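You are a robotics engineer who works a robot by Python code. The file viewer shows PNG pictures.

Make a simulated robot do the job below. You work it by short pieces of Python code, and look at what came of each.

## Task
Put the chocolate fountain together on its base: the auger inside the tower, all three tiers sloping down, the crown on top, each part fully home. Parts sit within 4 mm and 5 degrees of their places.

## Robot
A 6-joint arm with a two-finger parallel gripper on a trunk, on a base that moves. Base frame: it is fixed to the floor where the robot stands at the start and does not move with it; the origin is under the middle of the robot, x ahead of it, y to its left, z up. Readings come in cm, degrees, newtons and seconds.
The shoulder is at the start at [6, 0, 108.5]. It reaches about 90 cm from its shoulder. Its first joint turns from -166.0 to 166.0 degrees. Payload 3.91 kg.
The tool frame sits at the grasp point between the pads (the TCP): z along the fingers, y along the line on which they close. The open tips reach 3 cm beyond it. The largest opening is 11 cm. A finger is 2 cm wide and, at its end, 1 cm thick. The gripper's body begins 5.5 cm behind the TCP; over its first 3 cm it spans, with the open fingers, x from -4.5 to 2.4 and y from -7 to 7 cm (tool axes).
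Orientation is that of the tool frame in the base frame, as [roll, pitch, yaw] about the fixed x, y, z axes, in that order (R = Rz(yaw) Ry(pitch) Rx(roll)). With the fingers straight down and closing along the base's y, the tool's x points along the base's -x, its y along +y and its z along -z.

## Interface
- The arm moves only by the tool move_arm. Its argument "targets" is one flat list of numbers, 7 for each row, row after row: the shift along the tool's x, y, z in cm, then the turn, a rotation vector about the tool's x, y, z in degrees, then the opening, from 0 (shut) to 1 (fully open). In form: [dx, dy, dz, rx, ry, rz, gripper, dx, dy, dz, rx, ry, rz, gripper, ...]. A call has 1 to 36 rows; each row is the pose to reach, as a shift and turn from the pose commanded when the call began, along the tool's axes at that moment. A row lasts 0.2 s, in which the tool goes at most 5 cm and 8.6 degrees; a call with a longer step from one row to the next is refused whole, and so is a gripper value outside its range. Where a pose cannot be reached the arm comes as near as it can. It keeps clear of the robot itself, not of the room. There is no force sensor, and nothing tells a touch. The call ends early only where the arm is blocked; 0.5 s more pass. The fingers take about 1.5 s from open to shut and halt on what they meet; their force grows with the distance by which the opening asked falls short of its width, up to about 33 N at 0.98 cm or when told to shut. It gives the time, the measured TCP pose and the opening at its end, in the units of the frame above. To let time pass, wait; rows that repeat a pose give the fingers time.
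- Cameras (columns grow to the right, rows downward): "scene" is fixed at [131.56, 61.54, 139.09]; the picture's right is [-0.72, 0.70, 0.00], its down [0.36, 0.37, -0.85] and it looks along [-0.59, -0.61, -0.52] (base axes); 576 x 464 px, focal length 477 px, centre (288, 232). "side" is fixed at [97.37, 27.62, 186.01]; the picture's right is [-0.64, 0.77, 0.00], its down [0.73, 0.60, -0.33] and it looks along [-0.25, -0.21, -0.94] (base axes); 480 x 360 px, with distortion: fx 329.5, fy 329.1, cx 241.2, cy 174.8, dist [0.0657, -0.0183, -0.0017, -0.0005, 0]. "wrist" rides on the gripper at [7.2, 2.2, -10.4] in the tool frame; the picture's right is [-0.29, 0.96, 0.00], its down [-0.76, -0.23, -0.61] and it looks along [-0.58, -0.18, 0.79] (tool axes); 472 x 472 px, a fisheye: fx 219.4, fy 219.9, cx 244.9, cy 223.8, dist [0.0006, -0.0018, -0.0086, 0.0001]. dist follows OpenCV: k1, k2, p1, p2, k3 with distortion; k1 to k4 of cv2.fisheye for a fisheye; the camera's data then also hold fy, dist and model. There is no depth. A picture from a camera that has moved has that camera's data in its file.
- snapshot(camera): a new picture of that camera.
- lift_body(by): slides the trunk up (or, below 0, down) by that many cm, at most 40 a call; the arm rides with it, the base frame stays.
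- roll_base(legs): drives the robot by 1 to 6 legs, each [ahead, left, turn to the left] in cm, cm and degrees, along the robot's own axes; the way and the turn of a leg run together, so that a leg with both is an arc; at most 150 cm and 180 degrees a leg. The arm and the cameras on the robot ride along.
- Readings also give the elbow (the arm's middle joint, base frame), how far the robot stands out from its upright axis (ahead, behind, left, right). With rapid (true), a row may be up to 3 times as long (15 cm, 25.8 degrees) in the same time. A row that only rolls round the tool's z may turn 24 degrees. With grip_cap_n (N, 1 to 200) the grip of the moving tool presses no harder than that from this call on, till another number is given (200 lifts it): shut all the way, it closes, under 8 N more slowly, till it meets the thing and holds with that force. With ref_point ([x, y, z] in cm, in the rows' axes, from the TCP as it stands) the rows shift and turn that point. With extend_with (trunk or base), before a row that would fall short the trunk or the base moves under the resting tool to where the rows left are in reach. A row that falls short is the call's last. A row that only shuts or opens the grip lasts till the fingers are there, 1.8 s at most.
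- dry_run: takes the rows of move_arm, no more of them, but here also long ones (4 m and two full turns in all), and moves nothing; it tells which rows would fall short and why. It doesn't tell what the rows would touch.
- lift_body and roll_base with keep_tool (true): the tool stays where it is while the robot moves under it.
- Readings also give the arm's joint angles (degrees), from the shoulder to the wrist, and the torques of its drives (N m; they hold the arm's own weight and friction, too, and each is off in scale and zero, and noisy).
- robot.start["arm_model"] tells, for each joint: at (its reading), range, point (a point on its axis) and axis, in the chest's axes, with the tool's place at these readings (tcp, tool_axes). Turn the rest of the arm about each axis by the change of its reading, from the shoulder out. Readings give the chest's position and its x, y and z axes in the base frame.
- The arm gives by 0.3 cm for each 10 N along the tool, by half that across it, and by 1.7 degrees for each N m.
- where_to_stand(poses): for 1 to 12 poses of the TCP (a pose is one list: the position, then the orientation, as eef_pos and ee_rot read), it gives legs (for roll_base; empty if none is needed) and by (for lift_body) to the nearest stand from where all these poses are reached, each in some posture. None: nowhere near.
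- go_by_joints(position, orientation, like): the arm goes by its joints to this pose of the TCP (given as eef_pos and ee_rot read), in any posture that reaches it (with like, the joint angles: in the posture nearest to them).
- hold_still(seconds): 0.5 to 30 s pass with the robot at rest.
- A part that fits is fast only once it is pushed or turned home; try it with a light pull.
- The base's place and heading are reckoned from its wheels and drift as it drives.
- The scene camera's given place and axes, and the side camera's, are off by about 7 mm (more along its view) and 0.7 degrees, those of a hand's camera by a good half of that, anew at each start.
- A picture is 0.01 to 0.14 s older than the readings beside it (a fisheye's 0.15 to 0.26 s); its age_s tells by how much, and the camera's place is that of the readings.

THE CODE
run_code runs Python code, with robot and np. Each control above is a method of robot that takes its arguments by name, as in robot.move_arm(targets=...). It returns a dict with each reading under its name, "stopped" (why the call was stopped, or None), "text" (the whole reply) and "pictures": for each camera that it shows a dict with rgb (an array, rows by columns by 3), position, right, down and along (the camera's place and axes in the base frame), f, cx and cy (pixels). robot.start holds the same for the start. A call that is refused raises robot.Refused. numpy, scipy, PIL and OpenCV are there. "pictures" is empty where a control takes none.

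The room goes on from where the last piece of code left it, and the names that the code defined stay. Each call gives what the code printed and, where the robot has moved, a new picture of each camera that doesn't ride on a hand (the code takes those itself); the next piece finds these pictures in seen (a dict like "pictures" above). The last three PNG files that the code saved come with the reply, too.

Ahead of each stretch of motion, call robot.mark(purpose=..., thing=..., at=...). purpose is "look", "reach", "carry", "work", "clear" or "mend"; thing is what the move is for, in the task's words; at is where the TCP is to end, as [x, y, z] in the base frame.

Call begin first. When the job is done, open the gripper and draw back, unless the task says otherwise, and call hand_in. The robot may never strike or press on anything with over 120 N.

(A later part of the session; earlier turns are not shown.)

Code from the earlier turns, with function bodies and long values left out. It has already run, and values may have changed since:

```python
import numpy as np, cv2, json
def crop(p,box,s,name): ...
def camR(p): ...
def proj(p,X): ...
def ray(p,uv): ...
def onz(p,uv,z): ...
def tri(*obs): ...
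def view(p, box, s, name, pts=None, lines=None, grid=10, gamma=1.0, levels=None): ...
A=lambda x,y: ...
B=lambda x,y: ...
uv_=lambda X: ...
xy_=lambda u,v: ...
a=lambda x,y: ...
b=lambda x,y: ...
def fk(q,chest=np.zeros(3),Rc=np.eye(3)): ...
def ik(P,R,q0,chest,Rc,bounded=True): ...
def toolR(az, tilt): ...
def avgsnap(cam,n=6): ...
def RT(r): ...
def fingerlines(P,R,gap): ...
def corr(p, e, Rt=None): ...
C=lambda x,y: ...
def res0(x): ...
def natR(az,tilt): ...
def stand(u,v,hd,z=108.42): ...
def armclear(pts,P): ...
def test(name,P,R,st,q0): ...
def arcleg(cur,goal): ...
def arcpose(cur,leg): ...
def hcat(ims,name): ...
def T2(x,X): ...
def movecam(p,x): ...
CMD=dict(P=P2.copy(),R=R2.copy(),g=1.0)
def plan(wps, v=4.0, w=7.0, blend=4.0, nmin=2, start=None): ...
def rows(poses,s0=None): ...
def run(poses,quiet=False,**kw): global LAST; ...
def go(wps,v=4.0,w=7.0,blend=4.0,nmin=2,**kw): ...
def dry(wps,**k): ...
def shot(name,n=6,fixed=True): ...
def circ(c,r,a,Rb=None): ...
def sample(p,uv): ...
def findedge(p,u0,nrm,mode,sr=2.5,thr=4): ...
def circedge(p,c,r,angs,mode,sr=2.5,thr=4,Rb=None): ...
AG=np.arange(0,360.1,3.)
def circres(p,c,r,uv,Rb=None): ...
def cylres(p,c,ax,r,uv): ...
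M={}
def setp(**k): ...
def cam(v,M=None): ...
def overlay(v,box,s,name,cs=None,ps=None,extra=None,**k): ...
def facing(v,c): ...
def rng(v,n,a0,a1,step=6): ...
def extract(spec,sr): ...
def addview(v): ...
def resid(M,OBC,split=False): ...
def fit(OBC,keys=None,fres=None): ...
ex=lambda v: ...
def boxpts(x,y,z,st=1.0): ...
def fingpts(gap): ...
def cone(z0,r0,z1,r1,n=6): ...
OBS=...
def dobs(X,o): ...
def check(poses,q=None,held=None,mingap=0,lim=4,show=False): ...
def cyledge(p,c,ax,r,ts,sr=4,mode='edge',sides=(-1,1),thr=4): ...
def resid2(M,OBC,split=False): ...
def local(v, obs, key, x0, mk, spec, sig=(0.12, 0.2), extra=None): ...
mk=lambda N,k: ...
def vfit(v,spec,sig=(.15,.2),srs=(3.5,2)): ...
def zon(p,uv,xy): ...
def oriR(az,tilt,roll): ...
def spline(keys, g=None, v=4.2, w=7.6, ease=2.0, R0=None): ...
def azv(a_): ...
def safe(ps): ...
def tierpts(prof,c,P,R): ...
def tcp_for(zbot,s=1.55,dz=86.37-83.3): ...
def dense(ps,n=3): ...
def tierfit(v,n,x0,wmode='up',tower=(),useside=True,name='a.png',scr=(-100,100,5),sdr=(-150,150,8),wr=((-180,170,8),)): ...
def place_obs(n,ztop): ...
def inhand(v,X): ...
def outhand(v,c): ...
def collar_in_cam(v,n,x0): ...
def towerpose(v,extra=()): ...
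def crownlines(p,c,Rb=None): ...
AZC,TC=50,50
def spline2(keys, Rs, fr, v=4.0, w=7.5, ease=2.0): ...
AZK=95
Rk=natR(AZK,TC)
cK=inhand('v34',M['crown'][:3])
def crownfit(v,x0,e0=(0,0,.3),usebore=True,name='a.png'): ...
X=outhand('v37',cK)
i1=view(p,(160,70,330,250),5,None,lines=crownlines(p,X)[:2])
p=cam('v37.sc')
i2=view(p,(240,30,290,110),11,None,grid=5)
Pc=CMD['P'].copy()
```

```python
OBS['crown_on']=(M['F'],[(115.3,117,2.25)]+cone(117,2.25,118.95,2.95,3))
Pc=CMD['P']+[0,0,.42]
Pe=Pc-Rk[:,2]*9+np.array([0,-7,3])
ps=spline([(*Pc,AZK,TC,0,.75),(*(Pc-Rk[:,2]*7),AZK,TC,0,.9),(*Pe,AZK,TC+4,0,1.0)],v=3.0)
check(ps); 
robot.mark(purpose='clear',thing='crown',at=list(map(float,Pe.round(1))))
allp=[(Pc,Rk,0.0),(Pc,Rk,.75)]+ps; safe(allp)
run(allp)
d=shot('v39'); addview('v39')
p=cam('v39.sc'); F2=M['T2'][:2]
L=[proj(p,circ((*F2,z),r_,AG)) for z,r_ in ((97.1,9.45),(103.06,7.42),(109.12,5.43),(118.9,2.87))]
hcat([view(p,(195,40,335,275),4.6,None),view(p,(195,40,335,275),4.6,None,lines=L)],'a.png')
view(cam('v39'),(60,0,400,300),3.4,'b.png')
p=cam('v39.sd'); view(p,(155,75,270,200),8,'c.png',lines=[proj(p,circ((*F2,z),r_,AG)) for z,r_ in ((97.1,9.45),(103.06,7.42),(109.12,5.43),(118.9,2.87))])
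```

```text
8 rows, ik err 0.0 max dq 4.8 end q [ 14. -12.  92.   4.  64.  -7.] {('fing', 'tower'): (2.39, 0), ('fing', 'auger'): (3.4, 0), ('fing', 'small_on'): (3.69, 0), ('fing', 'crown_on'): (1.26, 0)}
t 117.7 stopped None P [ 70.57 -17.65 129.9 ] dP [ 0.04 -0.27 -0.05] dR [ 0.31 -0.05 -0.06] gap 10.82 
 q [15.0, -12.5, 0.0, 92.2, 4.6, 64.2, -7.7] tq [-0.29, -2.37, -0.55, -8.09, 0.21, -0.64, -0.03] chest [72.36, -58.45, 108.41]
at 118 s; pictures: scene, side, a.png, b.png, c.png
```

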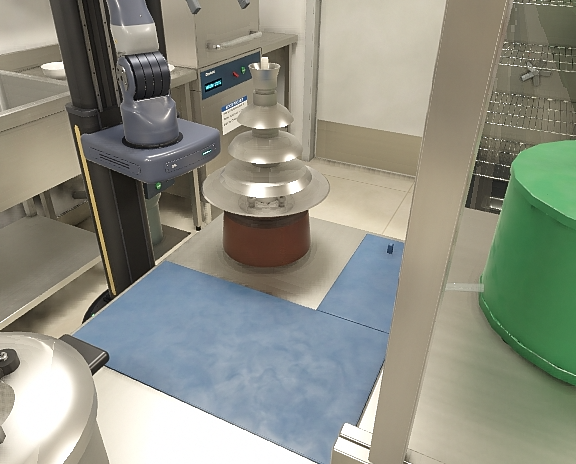

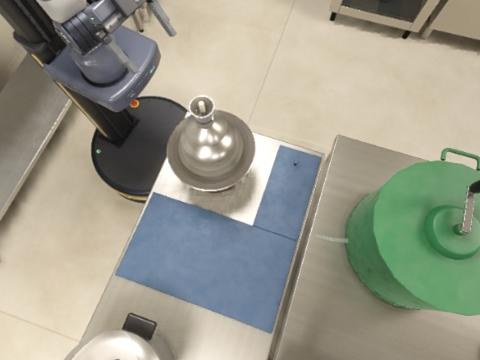

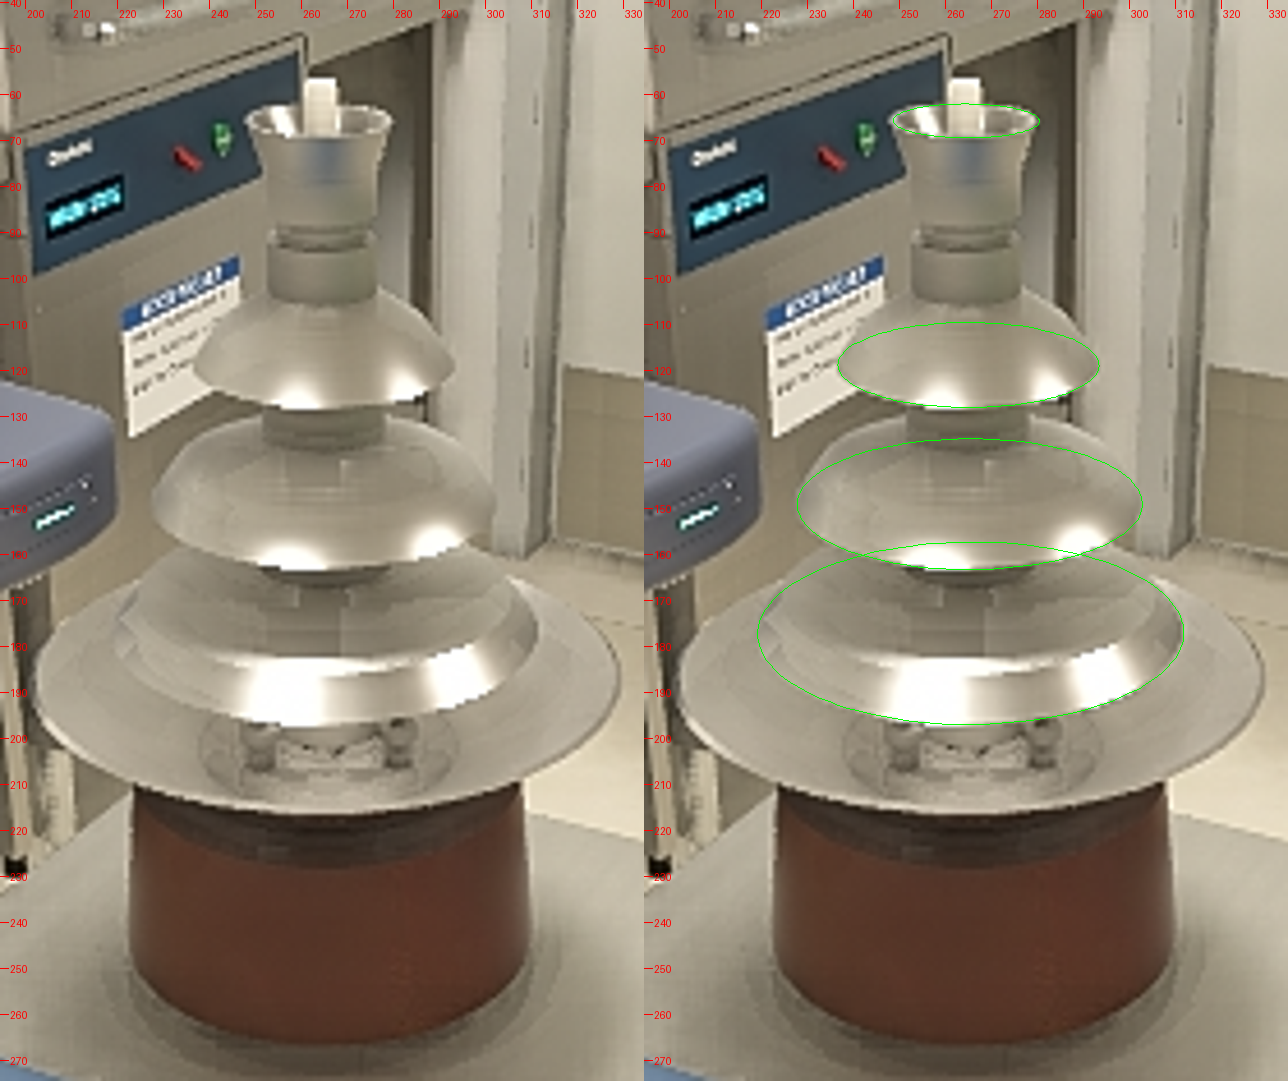

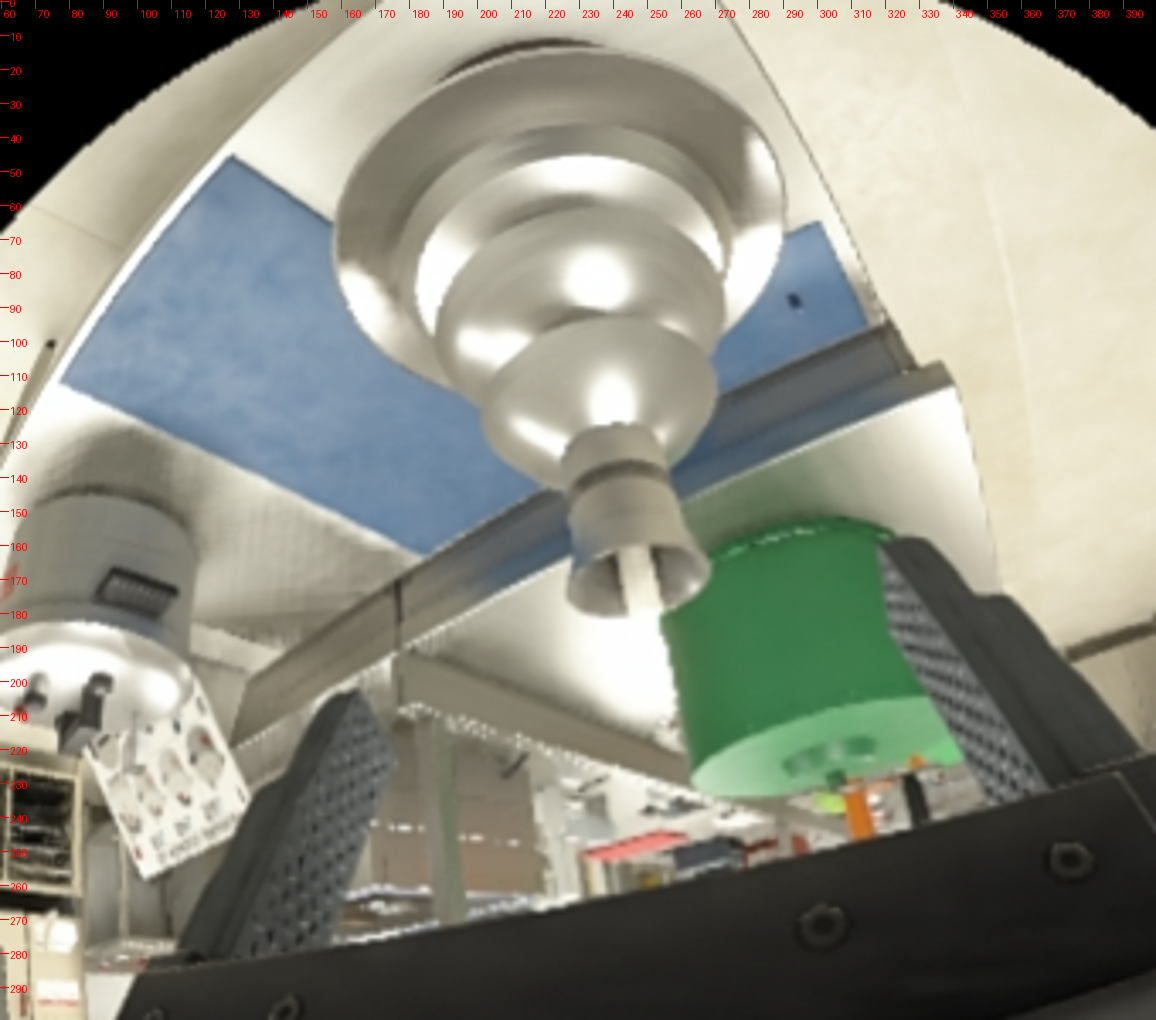

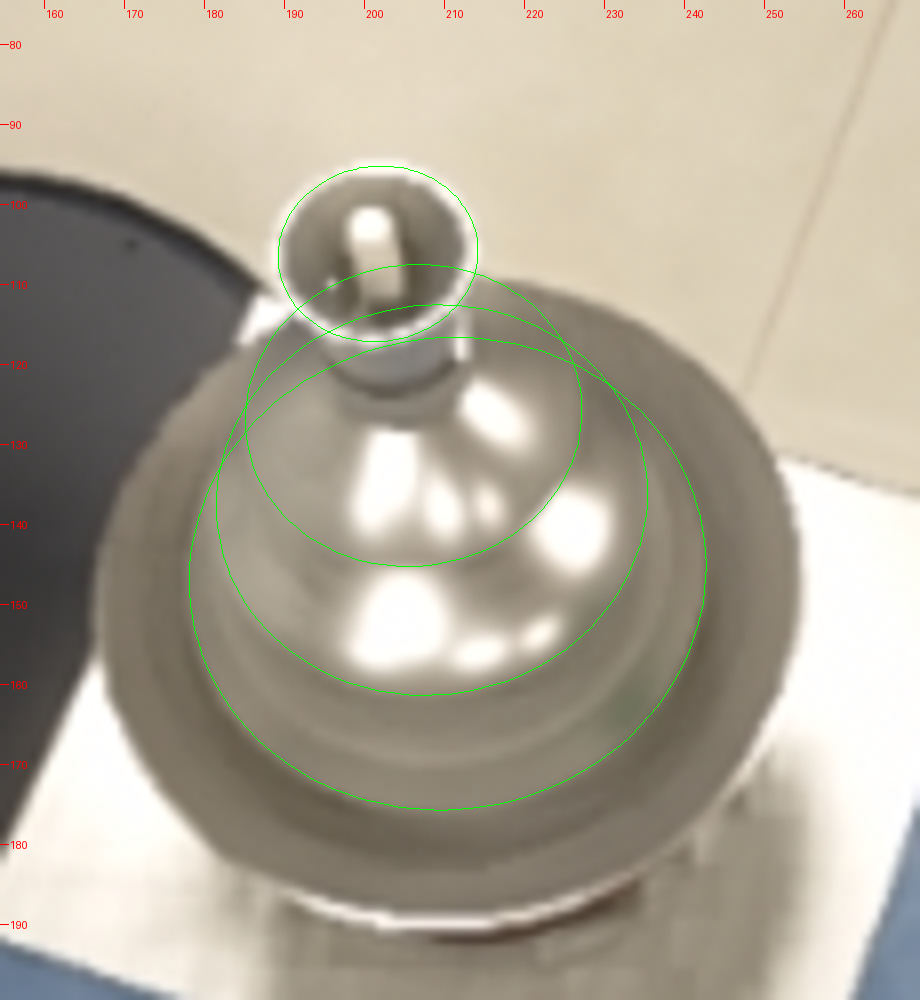

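Request:
hand_in()

```text
Handed in.
```

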